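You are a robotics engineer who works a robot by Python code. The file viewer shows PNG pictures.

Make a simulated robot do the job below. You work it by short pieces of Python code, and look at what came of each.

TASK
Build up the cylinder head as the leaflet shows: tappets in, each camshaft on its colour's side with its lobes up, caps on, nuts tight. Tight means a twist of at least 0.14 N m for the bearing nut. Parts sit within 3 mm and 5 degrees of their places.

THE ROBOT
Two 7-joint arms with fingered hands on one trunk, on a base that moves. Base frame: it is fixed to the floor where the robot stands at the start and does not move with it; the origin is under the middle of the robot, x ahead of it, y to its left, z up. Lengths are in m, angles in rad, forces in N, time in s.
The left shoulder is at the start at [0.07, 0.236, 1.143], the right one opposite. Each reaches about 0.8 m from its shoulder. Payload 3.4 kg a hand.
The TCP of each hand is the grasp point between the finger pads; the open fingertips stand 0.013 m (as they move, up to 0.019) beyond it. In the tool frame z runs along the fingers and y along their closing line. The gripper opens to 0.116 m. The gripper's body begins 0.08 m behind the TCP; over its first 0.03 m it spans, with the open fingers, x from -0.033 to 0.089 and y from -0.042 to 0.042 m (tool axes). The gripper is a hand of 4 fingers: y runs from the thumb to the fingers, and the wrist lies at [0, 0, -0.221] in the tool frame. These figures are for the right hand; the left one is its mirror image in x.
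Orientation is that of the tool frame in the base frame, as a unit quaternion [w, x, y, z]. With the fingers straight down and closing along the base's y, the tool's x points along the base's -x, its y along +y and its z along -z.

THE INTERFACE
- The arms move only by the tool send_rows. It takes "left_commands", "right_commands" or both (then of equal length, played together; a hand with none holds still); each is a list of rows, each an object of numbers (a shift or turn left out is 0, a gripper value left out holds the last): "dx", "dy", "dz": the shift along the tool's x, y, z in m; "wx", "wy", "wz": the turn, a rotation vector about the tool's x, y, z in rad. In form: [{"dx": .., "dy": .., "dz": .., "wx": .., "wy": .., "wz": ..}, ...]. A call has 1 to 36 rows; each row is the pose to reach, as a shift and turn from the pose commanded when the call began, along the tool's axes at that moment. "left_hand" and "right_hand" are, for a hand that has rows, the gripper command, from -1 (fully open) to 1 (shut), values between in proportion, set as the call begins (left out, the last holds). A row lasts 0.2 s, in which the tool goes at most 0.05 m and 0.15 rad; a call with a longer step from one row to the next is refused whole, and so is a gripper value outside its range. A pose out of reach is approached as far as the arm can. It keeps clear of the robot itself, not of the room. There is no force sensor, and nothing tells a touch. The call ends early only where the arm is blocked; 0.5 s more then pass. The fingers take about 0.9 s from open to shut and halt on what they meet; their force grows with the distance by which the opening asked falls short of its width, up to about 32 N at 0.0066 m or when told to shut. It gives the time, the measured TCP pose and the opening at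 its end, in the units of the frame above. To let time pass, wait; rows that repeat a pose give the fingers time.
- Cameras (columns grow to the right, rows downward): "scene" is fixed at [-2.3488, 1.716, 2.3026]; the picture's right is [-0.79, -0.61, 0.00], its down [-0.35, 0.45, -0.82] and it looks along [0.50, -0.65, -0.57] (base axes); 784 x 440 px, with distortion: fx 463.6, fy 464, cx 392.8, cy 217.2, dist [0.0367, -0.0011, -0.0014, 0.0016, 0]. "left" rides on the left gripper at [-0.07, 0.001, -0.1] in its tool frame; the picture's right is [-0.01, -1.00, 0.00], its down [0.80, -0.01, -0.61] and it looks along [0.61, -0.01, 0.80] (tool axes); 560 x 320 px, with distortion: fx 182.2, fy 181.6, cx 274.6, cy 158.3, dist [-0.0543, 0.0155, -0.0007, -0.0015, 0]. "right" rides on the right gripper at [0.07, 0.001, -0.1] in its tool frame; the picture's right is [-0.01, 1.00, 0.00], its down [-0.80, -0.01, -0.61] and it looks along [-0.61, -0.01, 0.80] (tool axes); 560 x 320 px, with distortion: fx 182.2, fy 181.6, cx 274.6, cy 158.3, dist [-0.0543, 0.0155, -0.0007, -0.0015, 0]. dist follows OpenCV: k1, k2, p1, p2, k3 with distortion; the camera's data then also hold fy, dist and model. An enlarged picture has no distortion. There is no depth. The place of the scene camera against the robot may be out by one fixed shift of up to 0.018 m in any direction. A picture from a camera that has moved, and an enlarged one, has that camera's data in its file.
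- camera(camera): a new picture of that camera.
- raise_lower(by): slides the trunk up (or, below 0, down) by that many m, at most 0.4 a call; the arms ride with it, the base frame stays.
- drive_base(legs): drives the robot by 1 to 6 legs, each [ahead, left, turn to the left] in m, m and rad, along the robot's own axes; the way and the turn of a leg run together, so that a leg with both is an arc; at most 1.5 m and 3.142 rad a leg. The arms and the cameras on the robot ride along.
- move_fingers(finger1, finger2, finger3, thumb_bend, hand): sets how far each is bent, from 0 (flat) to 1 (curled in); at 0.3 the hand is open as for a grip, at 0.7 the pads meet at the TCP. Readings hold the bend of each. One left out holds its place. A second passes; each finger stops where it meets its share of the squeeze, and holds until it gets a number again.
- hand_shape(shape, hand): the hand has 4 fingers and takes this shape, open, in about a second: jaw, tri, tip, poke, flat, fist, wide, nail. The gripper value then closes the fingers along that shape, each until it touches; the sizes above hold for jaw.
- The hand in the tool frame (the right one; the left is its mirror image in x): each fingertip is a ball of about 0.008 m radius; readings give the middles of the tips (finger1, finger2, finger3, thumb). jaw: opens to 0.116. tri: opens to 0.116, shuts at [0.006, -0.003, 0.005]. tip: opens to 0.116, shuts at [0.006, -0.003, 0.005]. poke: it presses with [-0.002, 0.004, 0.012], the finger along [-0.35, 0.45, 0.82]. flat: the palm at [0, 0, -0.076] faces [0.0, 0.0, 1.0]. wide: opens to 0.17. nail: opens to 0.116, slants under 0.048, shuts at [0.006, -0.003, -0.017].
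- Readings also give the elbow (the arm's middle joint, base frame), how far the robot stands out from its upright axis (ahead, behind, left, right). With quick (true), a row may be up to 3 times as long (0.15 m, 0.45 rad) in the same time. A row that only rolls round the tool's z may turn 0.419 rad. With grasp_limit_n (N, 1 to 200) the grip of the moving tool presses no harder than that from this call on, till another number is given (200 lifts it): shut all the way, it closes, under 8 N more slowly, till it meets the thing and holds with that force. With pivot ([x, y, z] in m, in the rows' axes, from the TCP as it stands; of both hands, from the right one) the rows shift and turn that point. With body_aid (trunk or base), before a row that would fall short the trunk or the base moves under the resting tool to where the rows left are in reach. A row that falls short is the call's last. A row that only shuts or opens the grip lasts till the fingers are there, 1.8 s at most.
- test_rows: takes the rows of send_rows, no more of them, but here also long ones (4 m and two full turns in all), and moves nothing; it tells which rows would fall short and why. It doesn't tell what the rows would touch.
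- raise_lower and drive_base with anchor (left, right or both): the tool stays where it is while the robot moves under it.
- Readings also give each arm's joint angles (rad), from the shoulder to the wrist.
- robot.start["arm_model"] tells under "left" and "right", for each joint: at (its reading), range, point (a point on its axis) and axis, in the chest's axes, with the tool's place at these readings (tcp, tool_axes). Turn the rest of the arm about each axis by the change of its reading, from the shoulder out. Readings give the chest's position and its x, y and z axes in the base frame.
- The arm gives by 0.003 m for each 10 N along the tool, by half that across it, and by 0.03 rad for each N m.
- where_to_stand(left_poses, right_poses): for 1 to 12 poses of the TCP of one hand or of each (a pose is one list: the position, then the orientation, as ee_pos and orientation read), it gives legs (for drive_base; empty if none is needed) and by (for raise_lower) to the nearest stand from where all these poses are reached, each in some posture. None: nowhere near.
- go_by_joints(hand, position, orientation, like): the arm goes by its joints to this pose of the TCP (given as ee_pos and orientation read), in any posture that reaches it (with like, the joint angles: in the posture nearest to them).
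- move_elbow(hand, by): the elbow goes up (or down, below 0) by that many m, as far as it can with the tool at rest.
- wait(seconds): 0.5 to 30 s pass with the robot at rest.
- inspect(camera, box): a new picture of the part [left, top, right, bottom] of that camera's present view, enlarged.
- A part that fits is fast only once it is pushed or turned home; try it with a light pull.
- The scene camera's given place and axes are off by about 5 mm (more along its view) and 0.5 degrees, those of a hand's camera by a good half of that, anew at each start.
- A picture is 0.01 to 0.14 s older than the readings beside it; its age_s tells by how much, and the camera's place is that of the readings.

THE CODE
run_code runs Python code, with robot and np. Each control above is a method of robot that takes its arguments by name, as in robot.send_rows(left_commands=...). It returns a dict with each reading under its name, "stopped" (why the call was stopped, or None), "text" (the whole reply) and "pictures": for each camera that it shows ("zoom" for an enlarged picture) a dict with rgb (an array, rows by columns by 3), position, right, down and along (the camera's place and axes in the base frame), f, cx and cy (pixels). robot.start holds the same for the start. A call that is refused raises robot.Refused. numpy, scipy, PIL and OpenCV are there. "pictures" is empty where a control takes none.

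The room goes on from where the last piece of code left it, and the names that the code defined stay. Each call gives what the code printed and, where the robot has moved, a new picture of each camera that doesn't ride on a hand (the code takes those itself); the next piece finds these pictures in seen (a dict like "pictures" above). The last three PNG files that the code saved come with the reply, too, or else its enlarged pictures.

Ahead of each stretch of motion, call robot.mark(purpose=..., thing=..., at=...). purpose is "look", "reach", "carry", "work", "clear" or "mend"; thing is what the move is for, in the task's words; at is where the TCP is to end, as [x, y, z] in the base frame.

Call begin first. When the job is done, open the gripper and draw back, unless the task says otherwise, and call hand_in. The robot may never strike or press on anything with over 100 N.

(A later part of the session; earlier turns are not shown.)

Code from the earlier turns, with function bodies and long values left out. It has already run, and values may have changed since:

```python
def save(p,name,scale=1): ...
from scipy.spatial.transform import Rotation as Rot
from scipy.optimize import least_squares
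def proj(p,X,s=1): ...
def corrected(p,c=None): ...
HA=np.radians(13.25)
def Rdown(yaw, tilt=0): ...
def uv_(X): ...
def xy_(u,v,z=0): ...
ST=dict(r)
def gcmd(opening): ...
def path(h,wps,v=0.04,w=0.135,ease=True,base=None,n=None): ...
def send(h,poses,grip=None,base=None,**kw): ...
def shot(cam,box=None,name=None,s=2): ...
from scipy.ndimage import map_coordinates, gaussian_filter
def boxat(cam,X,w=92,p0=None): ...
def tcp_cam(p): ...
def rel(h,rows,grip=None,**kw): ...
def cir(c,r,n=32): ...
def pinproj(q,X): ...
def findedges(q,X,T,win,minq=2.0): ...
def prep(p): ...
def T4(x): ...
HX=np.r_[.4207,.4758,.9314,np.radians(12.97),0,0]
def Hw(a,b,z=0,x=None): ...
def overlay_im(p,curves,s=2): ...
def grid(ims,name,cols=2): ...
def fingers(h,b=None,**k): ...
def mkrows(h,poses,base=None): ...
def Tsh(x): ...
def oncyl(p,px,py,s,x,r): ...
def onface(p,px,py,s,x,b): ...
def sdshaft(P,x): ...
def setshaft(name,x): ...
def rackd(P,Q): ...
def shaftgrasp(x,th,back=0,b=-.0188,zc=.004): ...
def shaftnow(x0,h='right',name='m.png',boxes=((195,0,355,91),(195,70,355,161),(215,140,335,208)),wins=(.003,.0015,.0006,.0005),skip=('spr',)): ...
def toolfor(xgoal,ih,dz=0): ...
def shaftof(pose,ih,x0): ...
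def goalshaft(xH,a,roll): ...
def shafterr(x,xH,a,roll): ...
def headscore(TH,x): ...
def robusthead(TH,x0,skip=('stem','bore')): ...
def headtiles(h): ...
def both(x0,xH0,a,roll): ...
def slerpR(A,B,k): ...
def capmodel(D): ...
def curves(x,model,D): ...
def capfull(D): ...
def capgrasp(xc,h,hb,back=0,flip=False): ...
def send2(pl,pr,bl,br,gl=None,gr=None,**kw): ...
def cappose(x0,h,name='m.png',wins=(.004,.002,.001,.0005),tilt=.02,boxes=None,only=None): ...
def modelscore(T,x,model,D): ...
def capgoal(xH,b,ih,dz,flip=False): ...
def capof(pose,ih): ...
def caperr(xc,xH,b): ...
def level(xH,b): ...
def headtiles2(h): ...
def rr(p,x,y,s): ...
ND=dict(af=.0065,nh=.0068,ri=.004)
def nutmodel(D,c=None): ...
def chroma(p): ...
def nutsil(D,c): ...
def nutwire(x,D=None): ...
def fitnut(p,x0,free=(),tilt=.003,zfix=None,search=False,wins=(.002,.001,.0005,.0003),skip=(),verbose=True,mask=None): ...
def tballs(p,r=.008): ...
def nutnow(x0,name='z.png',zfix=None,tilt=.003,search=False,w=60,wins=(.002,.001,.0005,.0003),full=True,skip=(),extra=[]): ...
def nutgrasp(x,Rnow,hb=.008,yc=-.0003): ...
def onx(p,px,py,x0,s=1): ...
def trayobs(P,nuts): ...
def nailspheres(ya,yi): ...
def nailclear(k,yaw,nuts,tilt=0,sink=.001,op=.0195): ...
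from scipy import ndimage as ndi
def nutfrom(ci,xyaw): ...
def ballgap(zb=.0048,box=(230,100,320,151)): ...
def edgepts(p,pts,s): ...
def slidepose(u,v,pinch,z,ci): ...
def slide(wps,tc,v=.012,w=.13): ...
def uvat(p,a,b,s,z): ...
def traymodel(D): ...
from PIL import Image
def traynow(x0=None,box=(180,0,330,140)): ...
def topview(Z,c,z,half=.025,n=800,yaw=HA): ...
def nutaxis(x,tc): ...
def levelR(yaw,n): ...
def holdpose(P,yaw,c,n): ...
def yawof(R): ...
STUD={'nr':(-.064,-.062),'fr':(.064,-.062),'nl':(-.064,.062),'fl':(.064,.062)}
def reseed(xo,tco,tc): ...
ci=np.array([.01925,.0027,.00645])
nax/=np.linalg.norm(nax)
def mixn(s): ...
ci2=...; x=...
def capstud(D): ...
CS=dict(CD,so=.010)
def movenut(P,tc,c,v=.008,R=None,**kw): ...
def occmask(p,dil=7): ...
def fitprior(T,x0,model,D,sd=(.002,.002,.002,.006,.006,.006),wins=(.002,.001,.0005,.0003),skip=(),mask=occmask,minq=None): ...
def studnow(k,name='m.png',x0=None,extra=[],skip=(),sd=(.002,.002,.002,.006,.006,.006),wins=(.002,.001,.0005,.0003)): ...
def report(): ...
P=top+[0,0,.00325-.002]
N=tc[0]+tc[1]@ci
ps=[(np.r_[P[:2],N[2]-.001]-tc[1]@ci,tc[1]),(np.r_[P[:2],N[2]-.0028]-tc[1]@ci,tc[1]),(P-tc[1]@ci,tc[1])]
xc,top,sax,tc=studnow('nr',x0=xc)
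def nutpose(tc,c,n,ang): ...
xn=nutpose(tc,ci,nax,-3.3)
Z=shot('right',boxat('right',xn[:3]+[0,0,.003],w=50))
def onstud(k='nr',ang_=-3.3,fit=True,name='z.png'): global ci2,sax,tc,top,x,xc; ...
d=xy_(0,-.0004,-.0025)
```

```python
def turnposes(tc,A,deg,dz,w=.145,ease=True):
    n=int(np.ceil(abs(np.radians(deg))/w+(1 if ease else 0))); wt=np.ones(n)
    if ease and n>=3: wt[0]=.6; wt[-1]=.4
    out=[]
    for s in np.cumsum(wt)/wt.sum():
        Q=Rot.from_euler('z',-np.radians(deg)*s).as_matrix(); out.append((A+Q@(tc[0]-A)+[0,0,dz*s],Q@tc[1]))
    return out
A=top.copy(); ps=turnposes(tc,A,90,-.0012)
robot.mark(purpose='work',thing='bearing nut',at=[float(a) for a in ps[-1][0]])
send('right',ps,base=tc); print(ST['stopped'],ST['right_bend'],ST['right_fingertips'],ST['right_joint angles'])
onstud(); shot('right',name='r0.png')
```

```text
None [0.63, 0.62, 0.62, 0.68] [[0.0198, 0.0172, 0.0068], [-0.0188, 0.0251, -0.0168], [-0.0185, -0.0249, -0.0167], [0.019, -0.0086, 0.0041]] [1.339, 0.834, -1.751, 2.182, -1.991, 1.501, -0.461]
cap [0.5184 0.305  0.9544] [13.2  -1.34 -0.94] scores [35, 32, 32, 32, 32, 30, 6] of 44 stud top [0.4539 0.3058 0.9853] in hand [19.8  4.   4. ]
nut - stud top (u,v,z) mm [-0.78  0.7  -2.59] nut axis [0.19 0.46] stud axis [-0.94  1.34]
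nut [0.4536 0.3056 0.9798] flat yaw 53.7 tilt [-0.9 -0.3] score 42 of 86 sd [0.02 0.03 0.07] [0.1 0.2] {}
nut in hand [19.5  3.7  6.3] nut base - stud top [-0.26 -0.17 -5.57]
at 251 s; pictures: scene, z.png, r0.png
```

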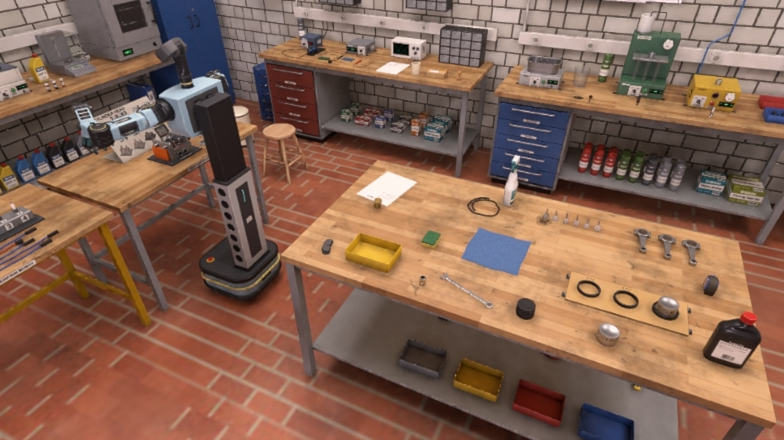

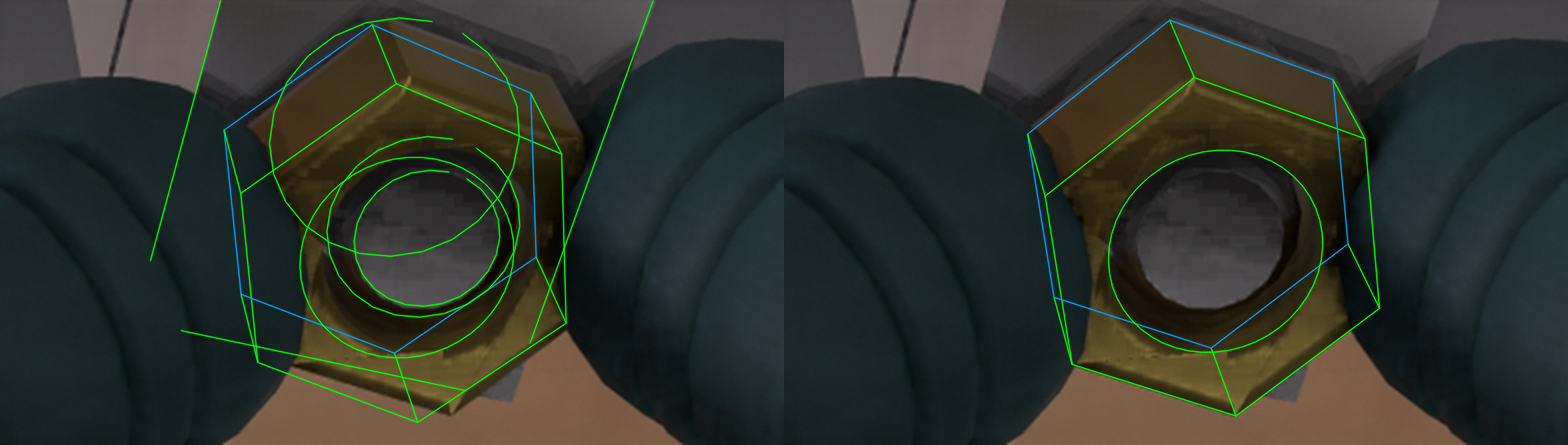

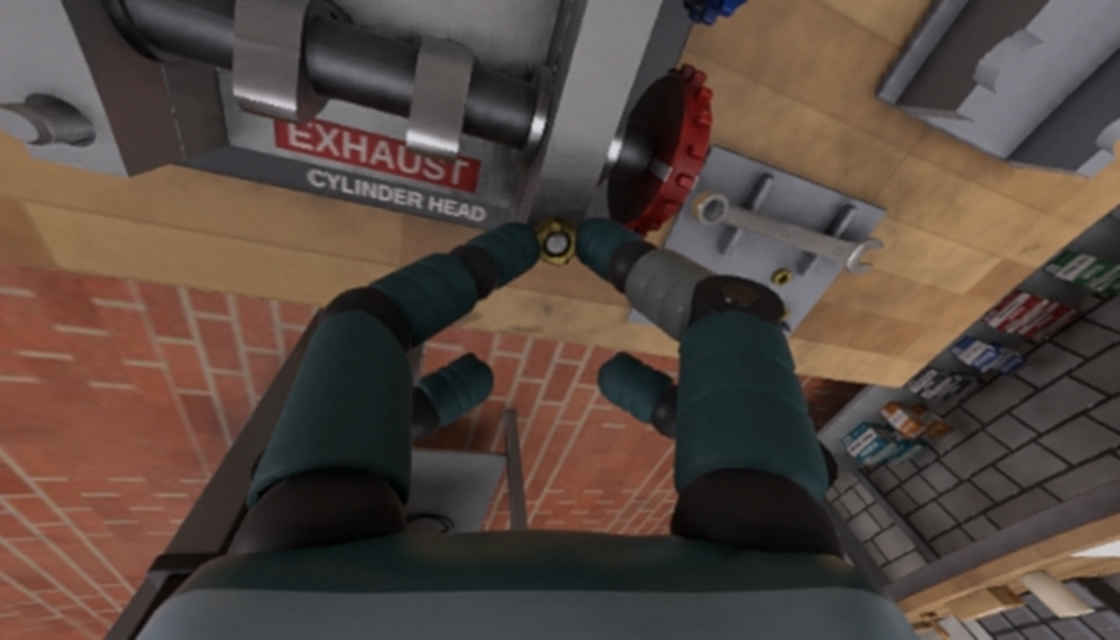

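```python
ci=np.array([.0195,.0036,.0063])
A=top.copy(); ps=turnposes(tc,A,90,.0007)
robot.mark(purpose='work',thing='bearing nut',at=[float(a) for a in ps[-1][0]])
send('right',ps,base=tc); print(ST['stopped'],ST['right_bend'],ST['right_fingertips'],ST['right_joint angles'])
onstud(ang_=-8); shot('right',name='r0.png')
```

```text
None [0.63, 0.62, 0.62, 0.68] [[0.0197, 0.0157, 0.007], [-0.0188, 0.0251, -0.0168], [-0.0185, -0.0249, -0.0167], [0.0187, -0.0107, 0.0049]] [1.218, 0.74, -1.552, 1.937, -1.791, 1.567, 0.918]
cap [0.5193 0.3043 0.9545] [12.66 -1.13 -0.58] scores [71, 68, 68, 50, 45, 39, 33] of 111 stud top [0.455  0.3056 0.9858] in hand [20.8  3.3  5.4]
nut - stud top (u,v,z) mm [-0.75  1.12 -0.85] nut axis [0.29 0.02] stud axis [-0.56  1.13]
nut [0.455  0.3058 0.9811] flat yaw 26.3 tilt [-6.3 -1.2] score 34 of 86 sd [0.03 0.03 0.13] [0.5 0.2] {}
nut in hand [20.9  2.9  6.9] nut base - stud top [-0.01  0.22 -4.74]
at 254 s; pictures: scene, z.png, r0.png
```

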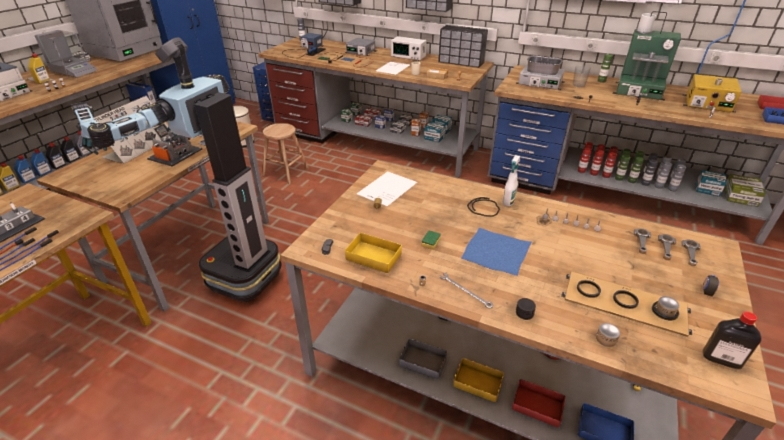

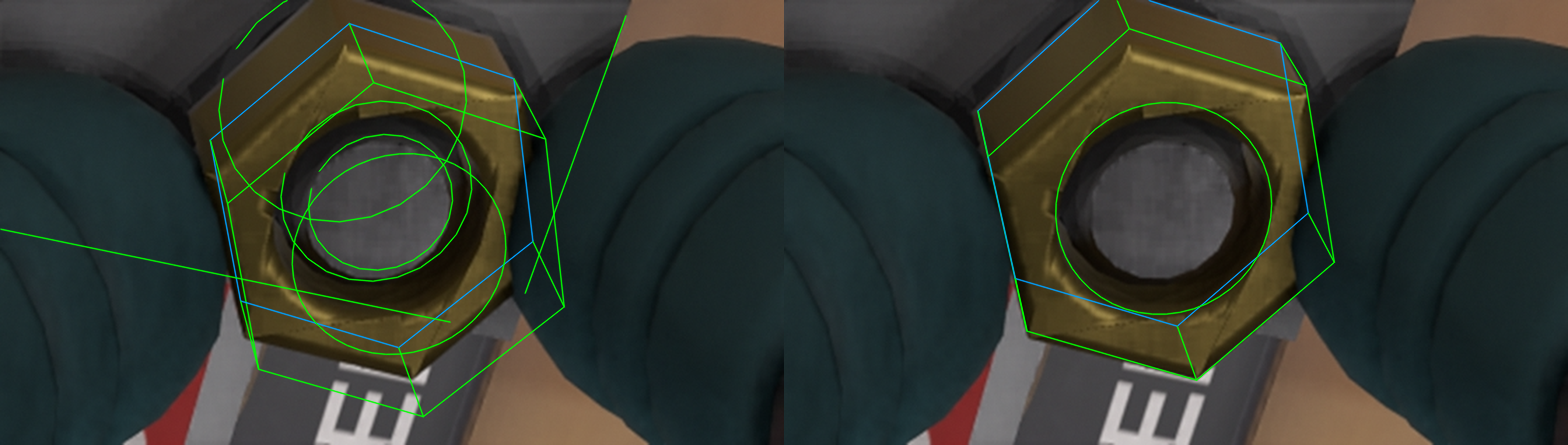

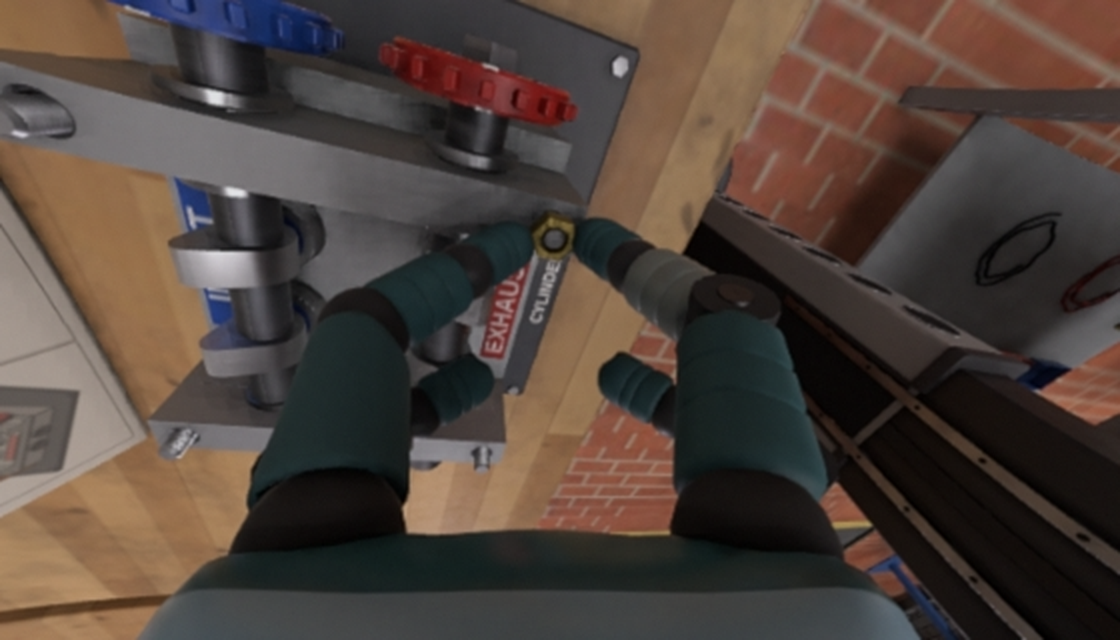

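```python
robot.mark(purpose='clear',thing='bearing nut',at=[float(a) for a in tc[0]])
fingers('right',finger1=.61,thumb_bend=.635)
xc,top,sax,tc=studnow('nr',x0=xc,name=None)
Z=shot('right',boxat('right',top-[0,0,.004],w=56)); save(Z,'z.png',2)
```

```text
right [0.61, 0.62, 0.62, 0.63] [[0.0191, 0.0198, 0.0072], [-0.0188, 0.0251, -0.0168], [-0.0185, -0.0249, -0.0167], [0.0191, -0.0179, 0.0041]] 0.0226 255.5
cap [0.5191 0.3037 0.9569] [12.71 -1.23 -0.29] scores [71, 71, 58, 54, 53, 44, 42] of 117 stud top [0.4549 0.305  0.9885] in hand [21.   3.6  5.8]
at 256 s; pictures: scene, z.png
```

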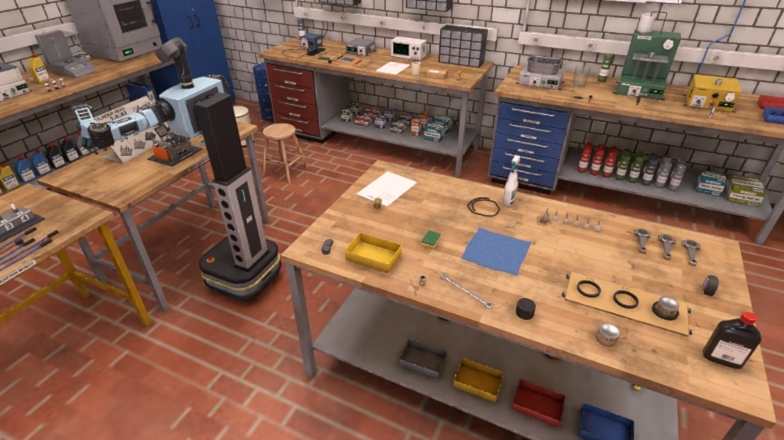

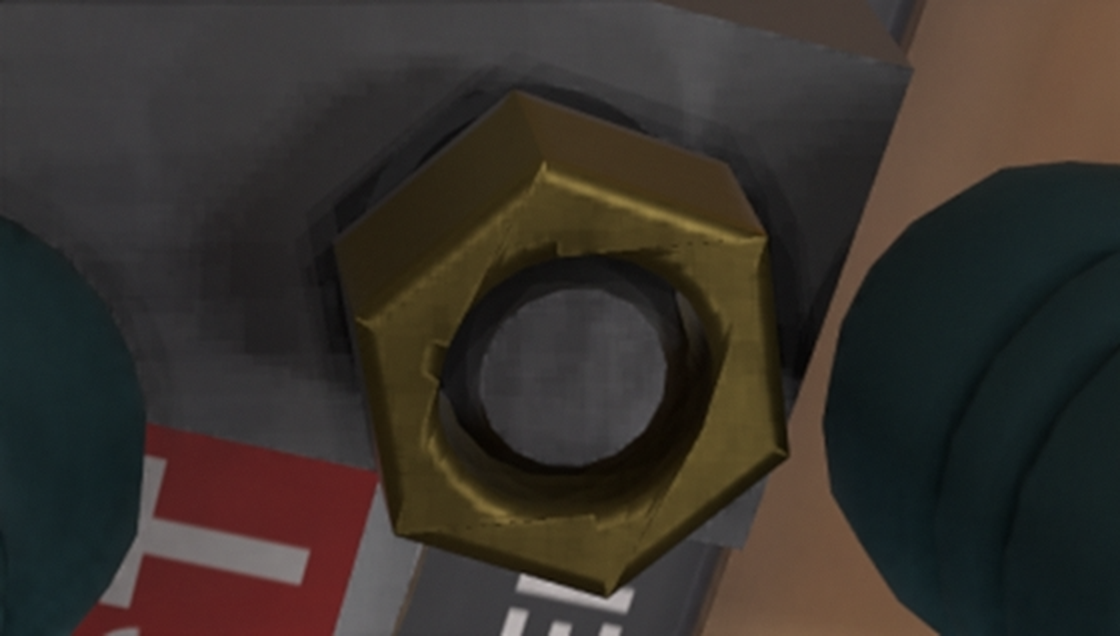

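```python
def tealmask(p,dil=5):
    im=gaussian_filter(p['rgb'].astype('f4'),(1.5,1.5,0)); r,g=im[...,0],im[...,1]
    return ndi.binary_dilation(ndi.binary_opening((g-r)/(g+8)>.12,iterations=2),iterations=dil)
def nutdepth(top,d0,yaw0=None,name='z.png',w=56,ax=None,Z=None,verbose=True):
    "nut coaxial on its stud: stud top, depth of the nut's base under it, flat yaw"
    ax=xy_(np.radians(-.6),np.radians(1.0),1) if ax is None else ax; ax=ax/np.linalg.norm(ax)
    c=np.cross([0,0,1.],ax); R0=Rot.from_rotvec(c).as_matrix()
    if Z is None: Z=shot('right',boxat('right',top-[0,0,.003],w=w))
    q=prep(Z); qc=prep(chroma(Z)); m=tealmask(Z)
    def geo(v,cam=None):
        R=R0@Rot.from_euler('z',v[4]).as_matrix(); t=v[:3]-ax*v[3]
        M=nutsil(ND,R.T@(q['position']-t) if cam is None else cam); X=np.vstack([a[0] for a in M.values()])@R.T+t; T=np.vstack([a[1] for a in M.values()])@R.T
        C,CT=cir((0,0,0),.00297,36); return X,T,C@R0.T+v[:3],CT@R0.T,R.T@(q['position']-t)
    res=[]
    for yaw in ([yaw0] if yaw0 is not None else HA+np.radians([0,12,24,36,48])):
      for dd in (0,-.001,.001):
        v0=np.r_[top,d0+dd,yaw]; v=v0.copy()
        try:
          for win in (.0015,.0008,.0004,.0003):
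            X,T,C,CT,cam=geo(v); E=[]
            for qq,P,TT,mq in ((qc,X,T,5),(q,C,CT,1.)):
                e=[a for a in findedges(qq,P,TT,win,minq=mq) if not m[int(a[1][1]),int(a[1][0])]]; E.append([np.array([a[i] for a in e]) for i in range(3)])
            def f(v):
                X,_,C,_,_=geo(v,cam); return np.concatenate([((pinproj(q,P[i])[0]-uv)*n).sum(1)/.7 for P,(i,uv,n) in zip((X,C),E)])
            cc=max(1.5,win/.0002)
            def g(v): r=f(v); return np.r_[np.sign(r)*cc*np.sqrt(np.log1p((r/cc)**2)),(v[:3]-top)/[.001,.001,.0003]]
            v=least_squares(g,v,x_scale=[.001]*4+[.1]).x
          res.append((float(np.exp(-(f(v)/2)**2).sum()),v))
        except Exception as e: pass
    res.sort(key=lambda a:-a[0]); sc,v=res[0]; X,T,C,CT,cam=geo(v); tc=tcp_cam(Z); t=v[:3]-ax*v[3]; cih=tc[1].T@(t+ax*ND['nh']/2-tc[0])
    f_=tc[1].T@(R0@np.array([np.cos(v[4]),np.sin(v[4]),0])); an=(np.degrees(np.arctan2(f_[1],f_[0]))-90+30)%60-30
    if verbose: print('depth mm',round(v[3]*1000,2),'flat yaw',round(np.degrees(v[4]-HA)%60,1),'flat vs y',round(an,1),'score',round(sc),[round(r[1][3]*1000,2) for r in res[:4]],'nut in hand',np.round(cih*1000,1),'top',np.round(uv_(v[:3]),4))
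    if name: Image.fromarray(overlay_im(Z,nutwire(np.r_[t,v[4],Rot.from_euler('z',-v[4]).as_matrix()[:2,:2]@c[:2]])+[C],1.6)).save(name)
    return v,tc,cih,an
v,tc,ci,an=nutdepth(top,.0052)
```

```text
depth mm 5.57 flat yaw 24.4 flat vs y -7.5 score 74 [np.float64(5.57), np.float64(5.57), np.float64(5.57), np.float64(5.57)] nut in hand [20.8  3.3  7.9] top [0.4549 0.3052 0.9887]
at 256 s; pictures: z.png
```

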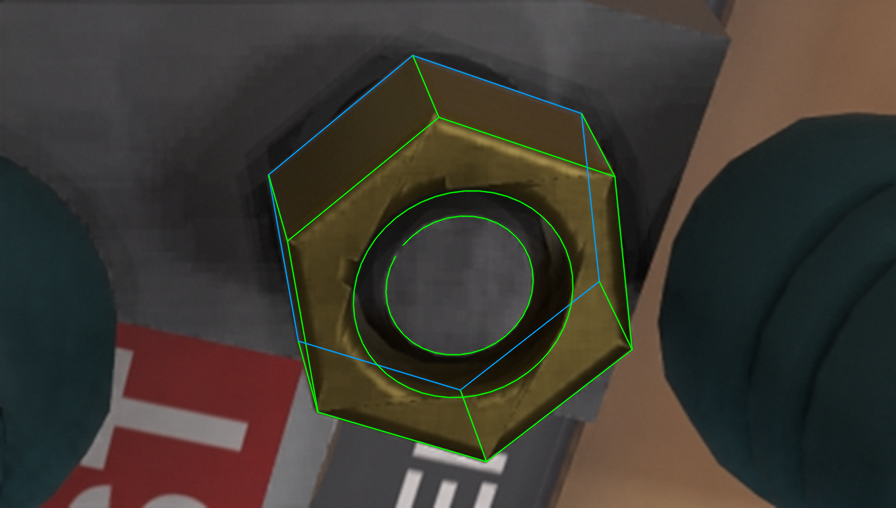

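```python
top=v[:3].copy(); PIN=np.array([.0187,0,0])
def studpose(top,yaw,zt):
    "upright hand, pinch on the stud axis, the stud's top at tool z=zt"
    R=Rdown(HA+np.radians(yaw)); return top-R@(PIN+[0,0,zt]),R
y0=np.degrees(yawof(tc[1])-HA)%360; print(y0)
p1=studpose(top,y0+6,.008)
ps=path('right',[p1],v=.01,w=.1,base=tc)
for yy in np.linspace(y0+6,294.4,10)[1:]: ps.append(studpose(top,yy,.008))
print(len(ps),robot.test_rows(right_commands=mkrows('right',ps,tc))['text'][:300])
robot.mark(purpose='reach',thing='bearing nut',at=[float(a) for a in ps[-1][0]])
try:
    send('right',ps,base=tc,grip=gcmd(.034)); print('ok',ST['stopped'],ST['right_joint angles'],ST['right_fingertips'],ST['time_s'])
except robot.Refused as e: print('refused',e)
```

```text
106.80400078426183
12 every row is in reach
right fingertips at the last pose, as now bent (base frame): [[0.389, 0.412, 0.987], [0.416, 0.385, 1.01], [0.376, 0.354, 1.011], [0.358, 0.388, 0.99]]
refused row 4 steps farther than a row can; nothing moved
at 256 s; pictures: scene
```

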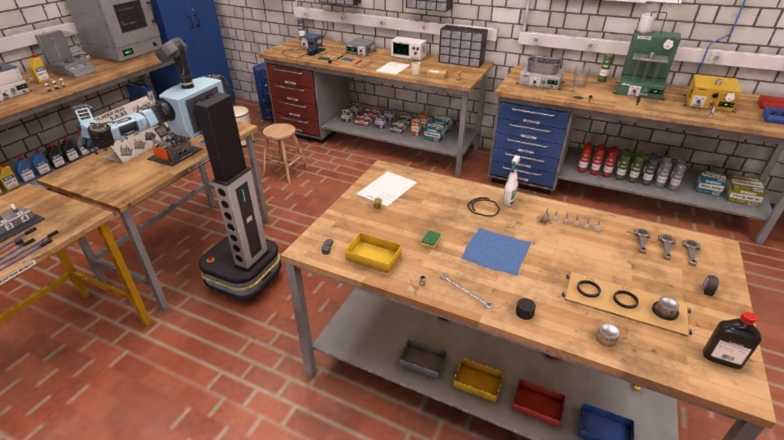

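```python
ps=path('right',[p1],v=.01,w=.1,base=tc)
s=np.cumsum([.6]+[1]*10+[.6,.3]); s/=s[-1]
for k in s: ps.append(studpose(top,y0+6+(294.4-y0-6)*k,.008))
send('right',ps,base=tc,grip=gcmd(.034),quick=True); print('ok',ST['stopped'],ST['right_joint angles'],ST['right_fingertips'],ST['time_s'])
xc,top,sax,tc=studnow('nr',x0=xc,name='m.png')
v,tc,ci,an=nutdepth(top,v[3],v[4])
```

```text
ok None [1.414, 0.934, -1.78, 2.07, -1.82, 1.321, -2.391] [[0.0185, 0.0233, -0.017], [-0.0189, 0.0237, -0.0174], [-0.0188, -0.0242, -0.0168], [0.0185, -0.0249, -0.0168]] 259.3
cap [0.5175 0.3038 0.9544] [12.95 -1.65 -0.27] scores [62, 62, 62, 40, 34, 30, 15] of 65 stud top [0.4533 0.3051 0.9861] in hand [20.4 -1.   6.2]
depth mm 5.6 flat yaw 24.2 flat vs y 0.3 score 85 [np.float64(5.6), np.float64(5.6), np.float64(5.58)] nut in hand [20.9 -1.   7.4] top [0.4531 0.3056 0.9872]
at 259 s; pictures: scene, m.png, z.png
```

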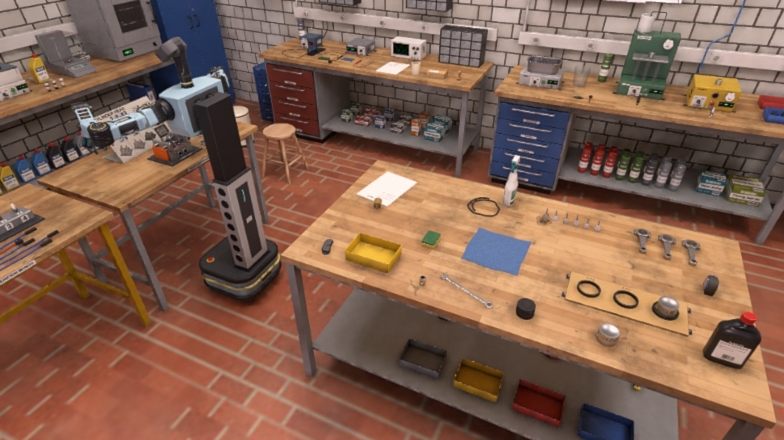

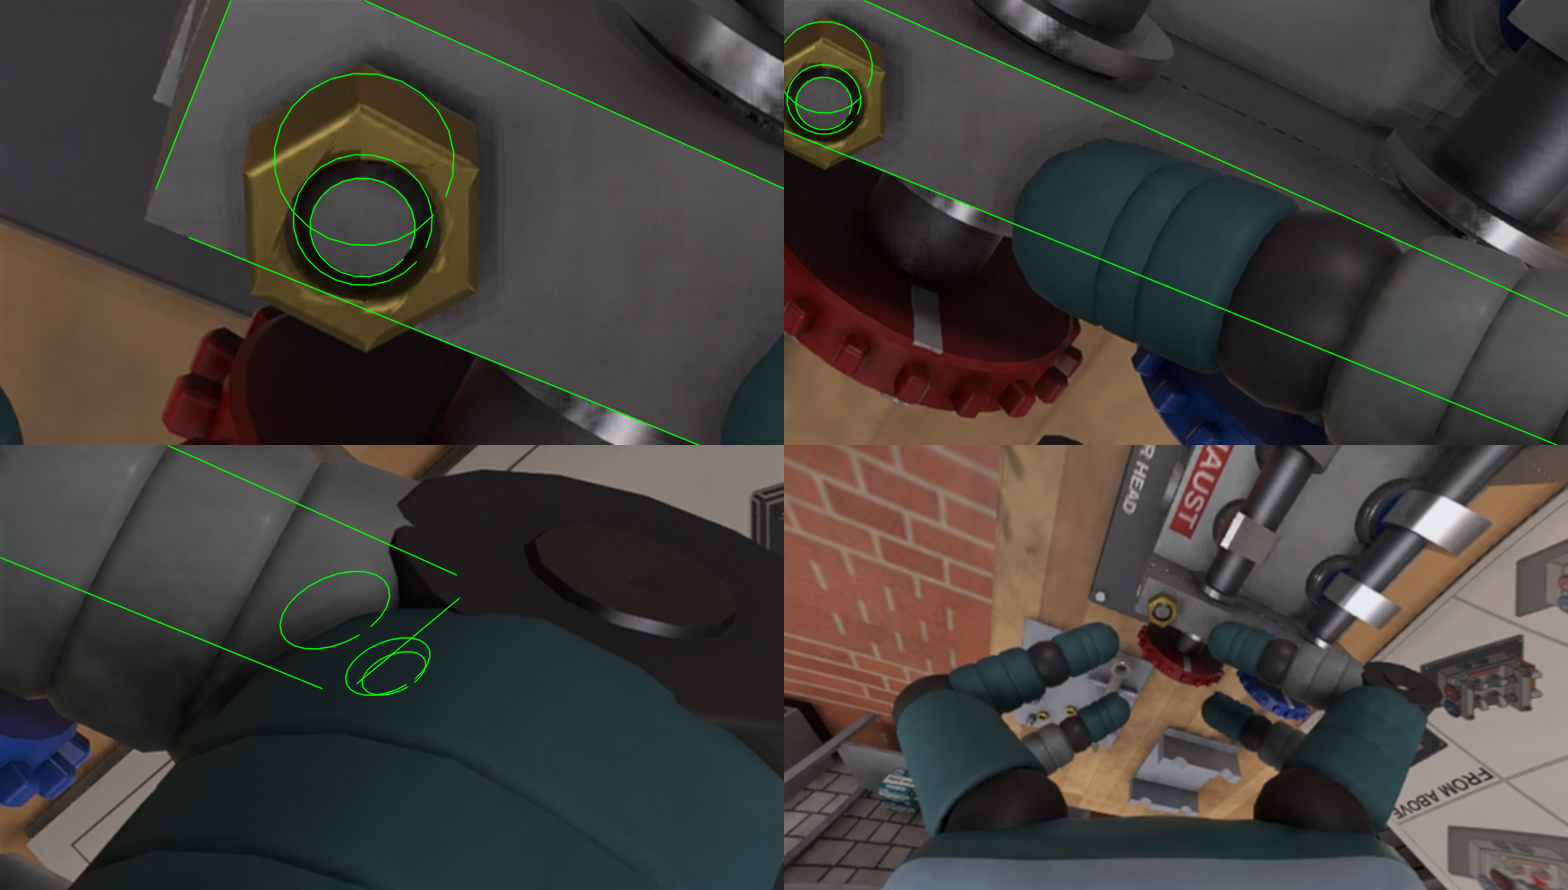

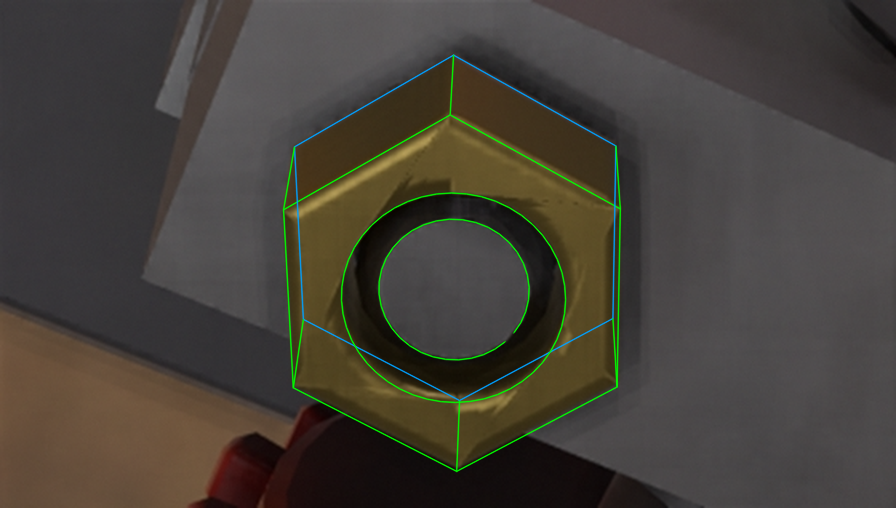

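```python
fingers('right',finger1=.58,thumb_bend=.58)
rel('right',[(.0021,-.001,.0008,0,0,0)])
xc,top,sax,tc=studnow('nr',x0=xc,name=None)
v,tc,ci,an=nutdepth(top,v[3],v[4],w=90)
ballgap(box=(215,95,335,163))
```

```text
right [0.65, 0.62, 0.62, 0.48] [[0.0182, 0.0218, -0.0146], [-0.0189, 0.0237, -0.0174], [-0.0188, -0.0242, -0.0168], [0.0188, -0.0183, -0.0102]] 0.0251 260.6
cap [0.5184 0.3041 0.9538] [13.01 -1.75 -0.39] scores [55, 54, 54, 53, 29, 28, 25] of 56 stud top [0.4542 0.3053 0.9853] in hand [18.2 -0.2  5.9]
depth mm 5.59 flat yaw 24.7 flat vs y -0.2 score 93 [np.float64(5.59), np.float64(5.59), np.float64(5.59)] nut in hand [18.8 -0.2  6.9] top [0.4539 0.3059 0.9866]
pads: thumb edge [13.  -7.6] finger edge [ 8.9 13.3] gap 20.9 mid y 2.8
at 261 s; pictures: scene, z.png
```

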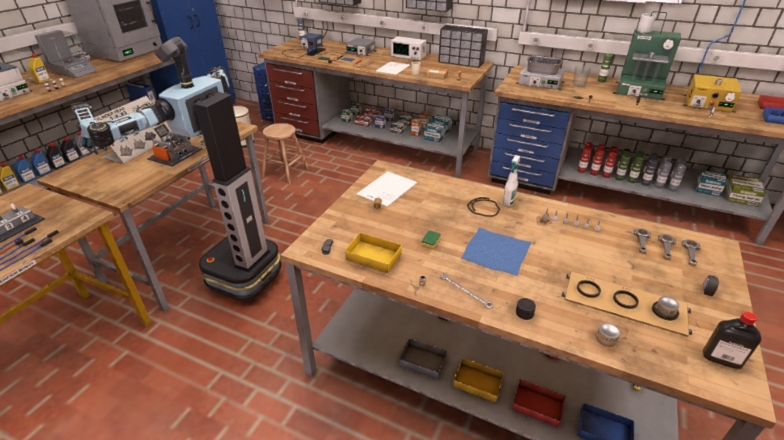

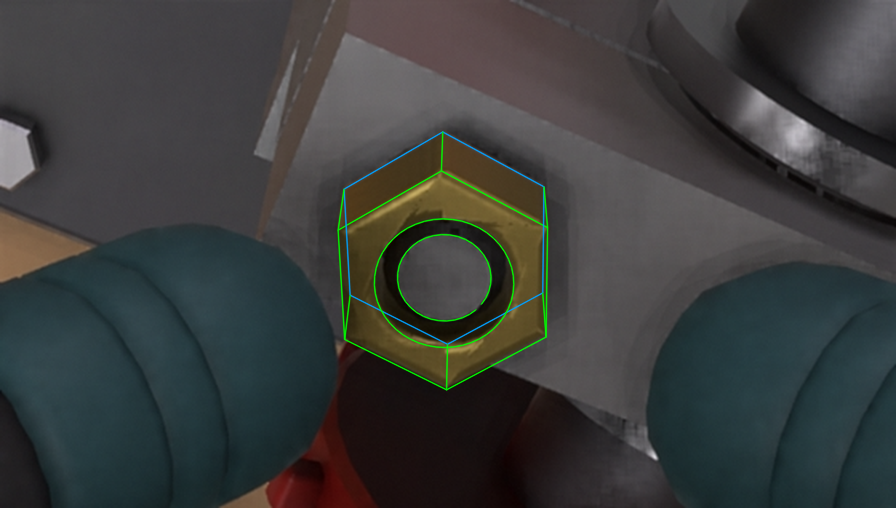

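```python
print(ST['right_bend'],ST['right_fingertips'])
rel('right',[(0,0,.0003,0,0,0)],grasp_limit_n=200)
print(ST['right_bend'],ST['right_fingertips'])
fingers('right',finger1=.6,thumb_bend=.6)
v,tc,ci,an=nutdepth(v[:3],v[3],v[4],w=90)
ballgap(box=(215,95,335,163))
```

```text
[0.66, 0.62, 0.62, 0.55] [[0.0192, 0.0193, -0.0113], [-0.0189, 0.0237, -0.0174], [-0.0188, -0.0242, -0.0168], [0.019, -0.0138, -0.0056]]
[0.68, 0.62, 0.62, 0.57] [[0.0184, 0.0144, -0.004], [-0.0189, 0.0237, -0.0174], [-0.0188, -0.0242, -0.0168], [0.0193, -0.027, 0.005]]
right [0.6, 0.62, 0.62, 0.6] [[0.0194, 0.0234, 0.0034], [-0.0189, 0.0237, -0.0174], [-0.0188, -0.0242, -0.0168], [0.0194, -0.0232, 0.0049]] 0.0303 263.3
depth mm 5.6 flat yaw 24.5 flat vs y 0.0 score 98 [np.float64(5.6), np.float64(5.6), np.float64(5.6)] nut in hand [19.  -0.2  6.6] top [0.4538 0.306  0.9869]
pads: thumb edge [ 19.  -15.2] finger edge [18.2 14.9] gap 30.0 mid y -0.1
at 263 s; pictures: scene, z.png
```

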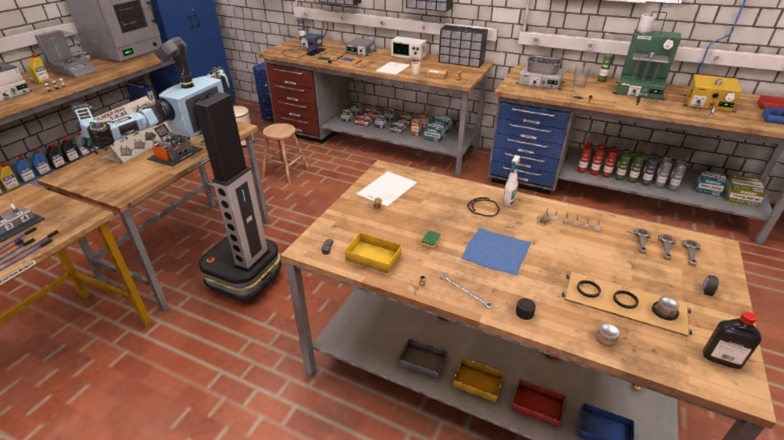

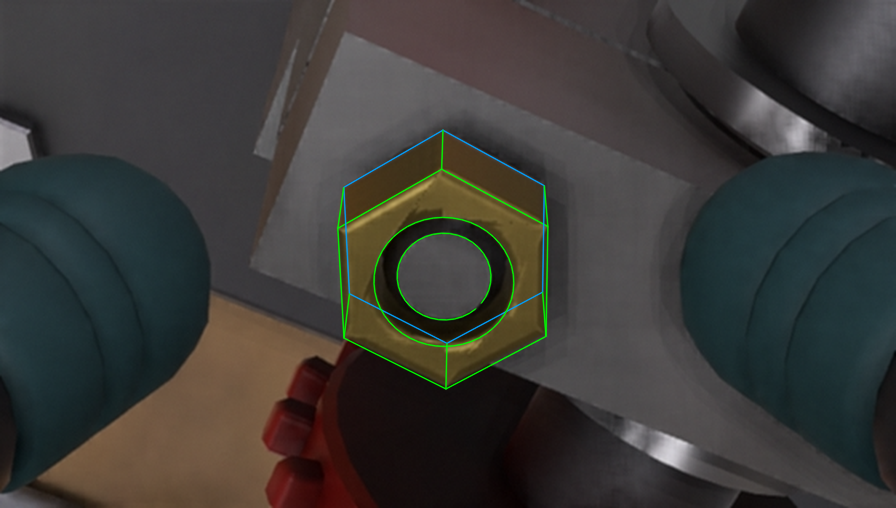

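```python
def roll(deg,piv,dz=0,step=.3,**kw):
    n=int(np.ceil(abs(np.radians(deg))/step+1.1)); wt=np.ones(n)
    if n>=3: wt[0]=.5; wt[-1]=.4
    s=np.cumsum(wt)/wt.sum()
    return rel('right',[(0,0,dz*k,0,0,np.radians(deg)*k) for k in s],pivot=[float(a) for a in piv],**kw)
robot.mark(purpose='work',thing='bearing nut',at=[float(a) for a in tc[0]])
fingers('right',finger1=.675,thumb_bend=.675); ballgap()
v,tc,ci,an=nutdepth(v[:3],v[3],v[4],name='a.png')
try:
    roll(295,[ci[0],ci[1],.006]); print(ST['stopped'],ST['right_joint angles'],ST['right_bend'],ST['right_fingertips'],ST['time_s'])
    xc,top,sax,tc=studnow('nr',x0=xc,name=None)
    v,tc,ci,an=nutdepth(top,v[3]+.0008); shot('right',name='r0.png')
except robot.Refused as e: print('refused',e)
```

```text
right [0.67, 0.62, 0.62, 0.67] [[0.0182, 0.0125, 0.0049], [-0.0189, 0.0237, -0.0174], [-0.0188, -0.0242, -0.0168], [0.0176, -0.0122, 0.0055]] 0.0101 264.6
pads: thumb edge [18.2 -4.6] finger edge [18.6  5.2] gap 9.8 mid y 0.3
depth mm 5.56 flat yaw 25.1 flat vs y -0.5 score 66 [np.float64(5.56), np.float64(5.56), np.float64(5.66)] nut in hand [18.4  0.2  7.8] top [0.4541 0.3057 0.986 ]
refused row 2 steps farther than a row can; nothing moved
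at 265 s; pictures: scene, a.png
```

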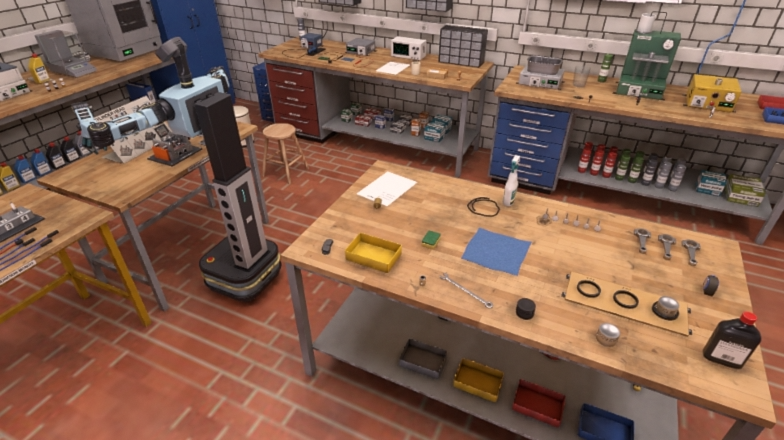

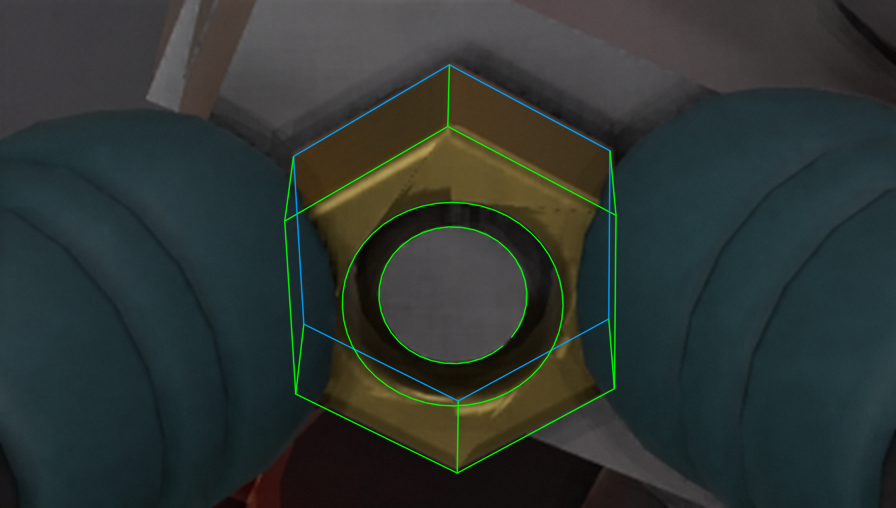

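```python
roll(295,[.0188,0,.006],step=.22,quick=True); print(ST['stopped'],ST['right_joint angles'],ST['right_bend'],ST['right_fingertips'],ST['time_s'])
xc,top,sax,tc=studnow('nr',x0=xc,name=None)
v,tc,ci,an=nutdepth(top,v[3]+.0008); shot('right',name='r0.png')
```

```text
None [1.061, 0.862, -1.382, 2.019, -1.95, 1.524, 2.714] [0.66, 0.62, 0.62, 0.65] [[0.0187, 0.0143, 0.0049], [-0.0189, 0.0237, -0.0174], [-0.0188, -0.0242, -0.0168], [0.0176, -0.014, 0.0042]] 270.3
cap [0.519  0.3035 0.9572] [12.93 -1.88 -0.36] scores [133, 82, 73, 71, 71, 70, 49] of 152 stud top [0.4548 0.3049 0.9888] in hand [18.3  0.1  3.9]
depth mm 6.38 flat yaw 49.9 flat vs y -20.2 score 74 [np.float64(6.38), np.float64(6.38), np.float64(6.38), np.float64(6.38)] nut in hand [18.3  0.1  6.9] top [0.4547 0.3049 0.989 ]
at 270 s; pictures: scene, z.png, r0.png
```

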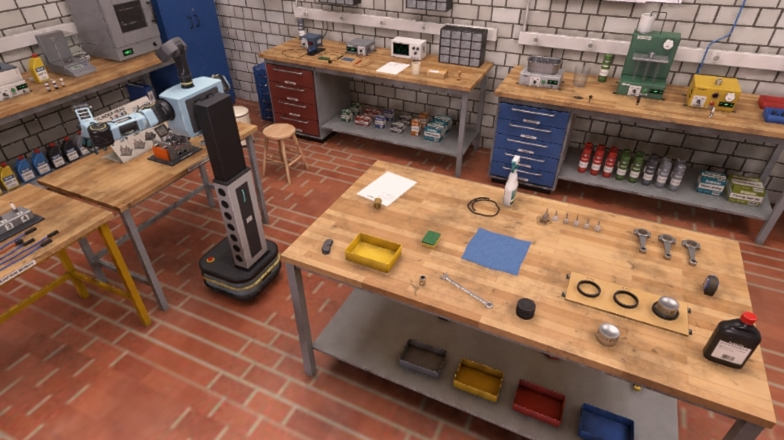

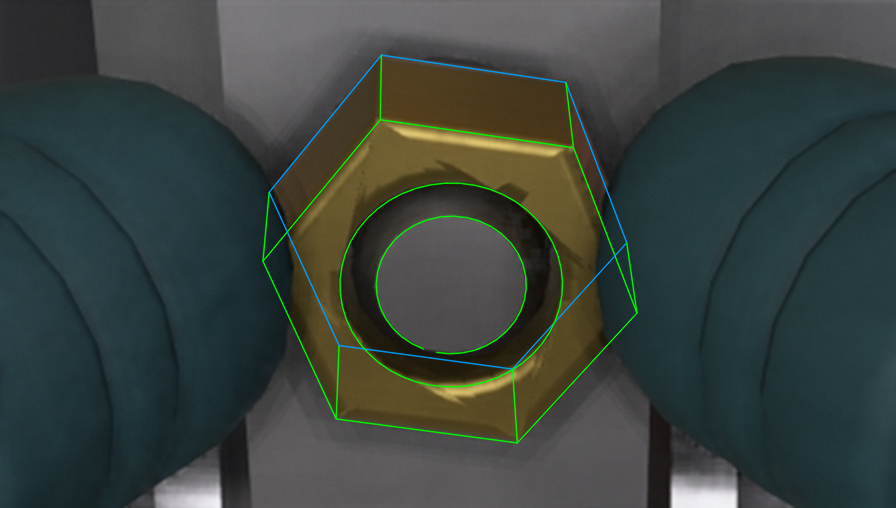

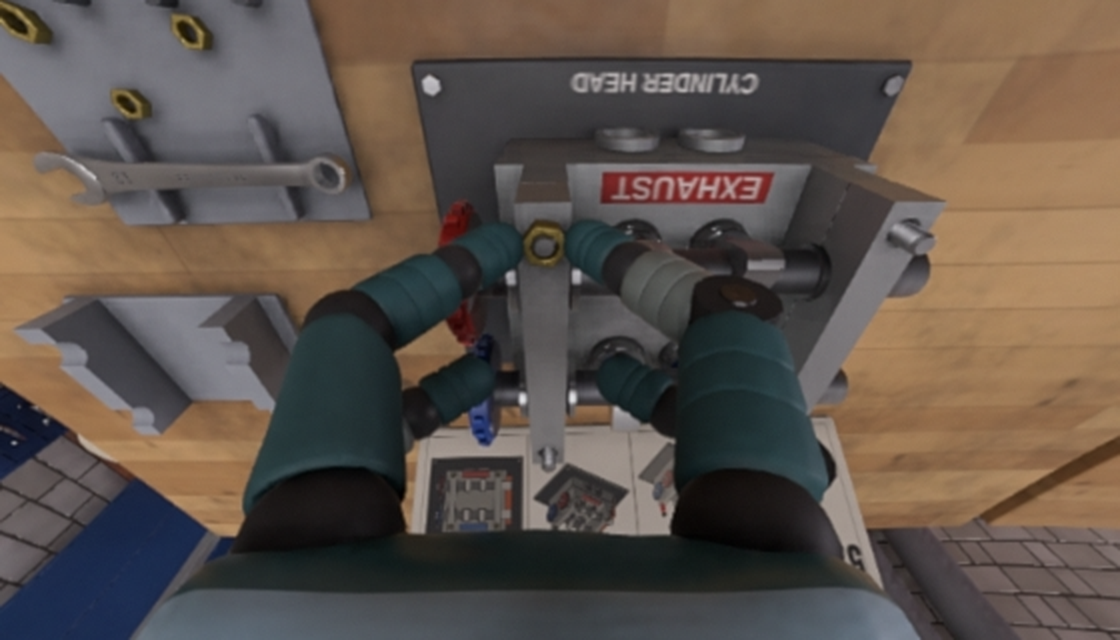

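```python
def windback(deg,piv=(.0188,0,.006),step=.35,lift=.001,shift=(0,0,0)):
    n=int(np.ceil(abs(np.radians(deg))/step+1.1)); wt=np.ones(n); wt[0]=.5; wt[-1]=.4; s=np.cumsum(wt)/wt.sum()
    return rel('right',[(shift[0]*k,shift[1]*k,shift[2]*k-lift*min(1,4*k,4*(1-k)),0,0,-np.radians(deg)*k) for k in s],pivot=[float(a) for a in piv],quick=True)
robot.mark(purpose='work',thing='bearing nut',at=[float(a) for a in tc[0]])
fingers('right',finger1=.625,thumb_bend=.625)
v,tc,ci,an=nutdepth(v[:3],v[3],v[4],name='a.png')
windback(300-an); print(ST['stopped'],ST['right_joint angles'],ST['time_s'])
xc,top,sax,tc=studnow('nr',x0=xc,name=None)
v,tc,ci,an=nutdepth(top,v[3],v[4])
```

```text
right [0.62, 0.62, 0.62, 0.62] [[0.0191, 0.0202, 0.0046], [-0.0189, 0.0237, -0.0174], [-0.0188, -0.0242, -0.0168], [0.0182, -0.0196, 0.0052]] 0.0248 271.4
depth mm 6.38 flat yaw 50.6 flat vs y -20.9 score 82 [np.float64(6.38), np.float64(6.38), np.float64(6.38)] nut in hand [18.6 -0.6  6.6] top [0.4547 0.3045 0.9877]
None [1.44, 0.897, -1.799, 2.042, -1.796, 1.319, -2.838] 275.6
cap [0.5187 0.303  0.955 ] [12.94 -1.87 -0.39] scores [64, 64, 64, 64, 64, 63, 40] of 67 stud top [0.4544 0.3044 0.9866] in hand [18.3 -0.2  5.7]
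depth mm 6.49 flat yaw 50.7 flat vs y -0.1 score 82 [np.float64(6.49), np.float64(6.49), np.float64(6.49)] nut in hand [18.8 -0.2  8. ] top [0.4541 0.3047 0.9875]
at 276 s; pictures: scene, a.png, z.png
```

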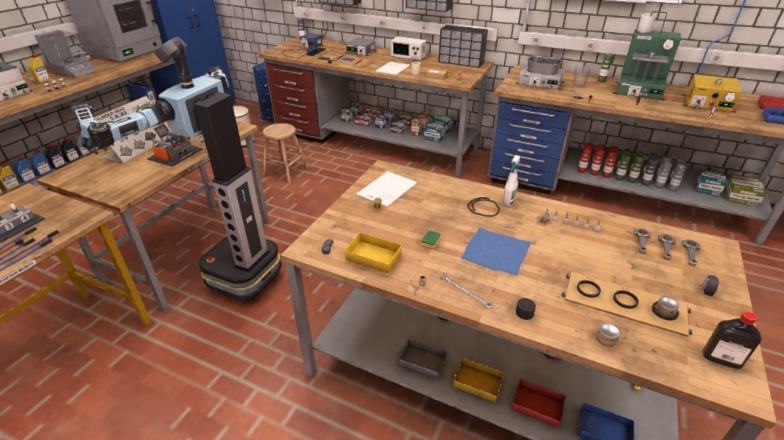

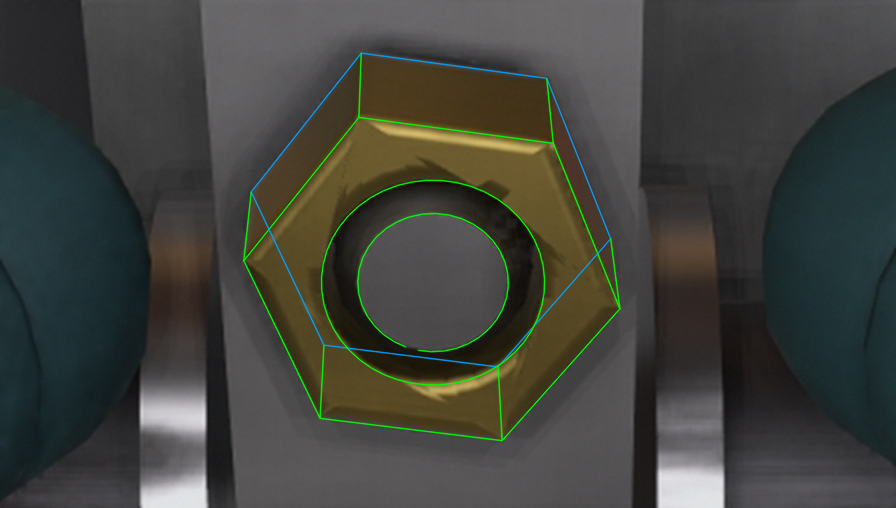

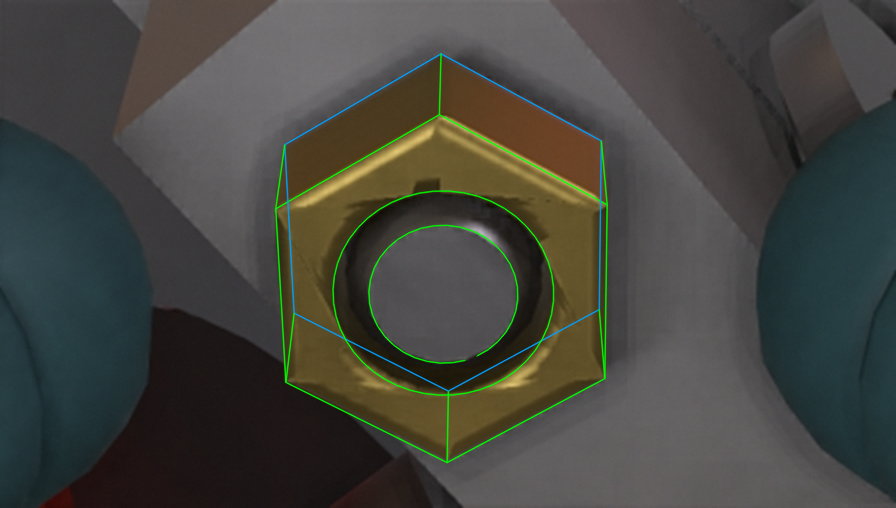

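```python
robot.mark(purpose='work',thing='bearing nut',at=[float(a) for a in tc[0]])
fingers('right',finger1=.71,thumb_bend=.71); ballgap()
v,tc,ci,an=nutdepth(v[:3],v[3],v[4],name='a.png')
roll(160,[.0188,0,.006],step=.22,quick=True,dz=.0003); print(ST['stopped'],ST['right_joint angles'],ST['right_bend'],ST['right_fingertips'],ST['time_s'])
xc,top,sax,tc=studnow('nr',x0=xc,name=None)
v,tc,ci,an=nutdepth(top,v[3]+.0006); ballgap()
```

```text
right [0.65, 0.62, 0.62, 0.71] [[0.019, 0.014, 0.0071], [-0.0189, 0.0237, -0.0174], [-0.0188, -0.0242, -0.0168], [0.0192, -0.0028, 0.003]] 0.0024 276.9
pads: thumb edge [18.4  4.8] finger edge [19.7  6. ] gap 1.2 mid y 5.4
depth mm 6.53 flat yaw 47.8 flat vs y 2.8 score 24 [np.float64(6.53), np.float64(7.06), np.float64(7.06)] nut in hand [18.3  2.9 10.9] top [0.454  0.3051 0.9873]
None [1.272, 0.909, -1.635, 2.162, -1.897, 1.426, 0.056] [0.7, 0.62, 0.62, 0.73] [[0.0193, 0.0076, 0.0043], [-0.0189, 0.0237, -0.0174], [-0.0188, -0.0242, -0.0168], [0.0194, -0.0053, 0.0032]] 280.2
cap [0.5188 0.3024 0.9573] [12.91 -1.84 -0.32] scores [29, 29, 29, 28, 28, 28, 28] of 32 stud top [0.4546 0.3038 0.989 ] in hand [20.2 -0.5  9.3]
depth mm 2.03 flat yaw 36.6 flat vs y -26.2 score 19 [np.float64(2.03), np.float64(2.03), np.float64(2.04), np.float64(2.04)] nut in hand [20.8 -0.2  8.4] top [0.4551 0.3033 0.9886]
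pads: thumb edge [  0.3 -19.4] finger edge [ 20.3 -20.2] gap -0.7 mid y -19.8
at 280 s; pictures: scene, a.png, z.png
```

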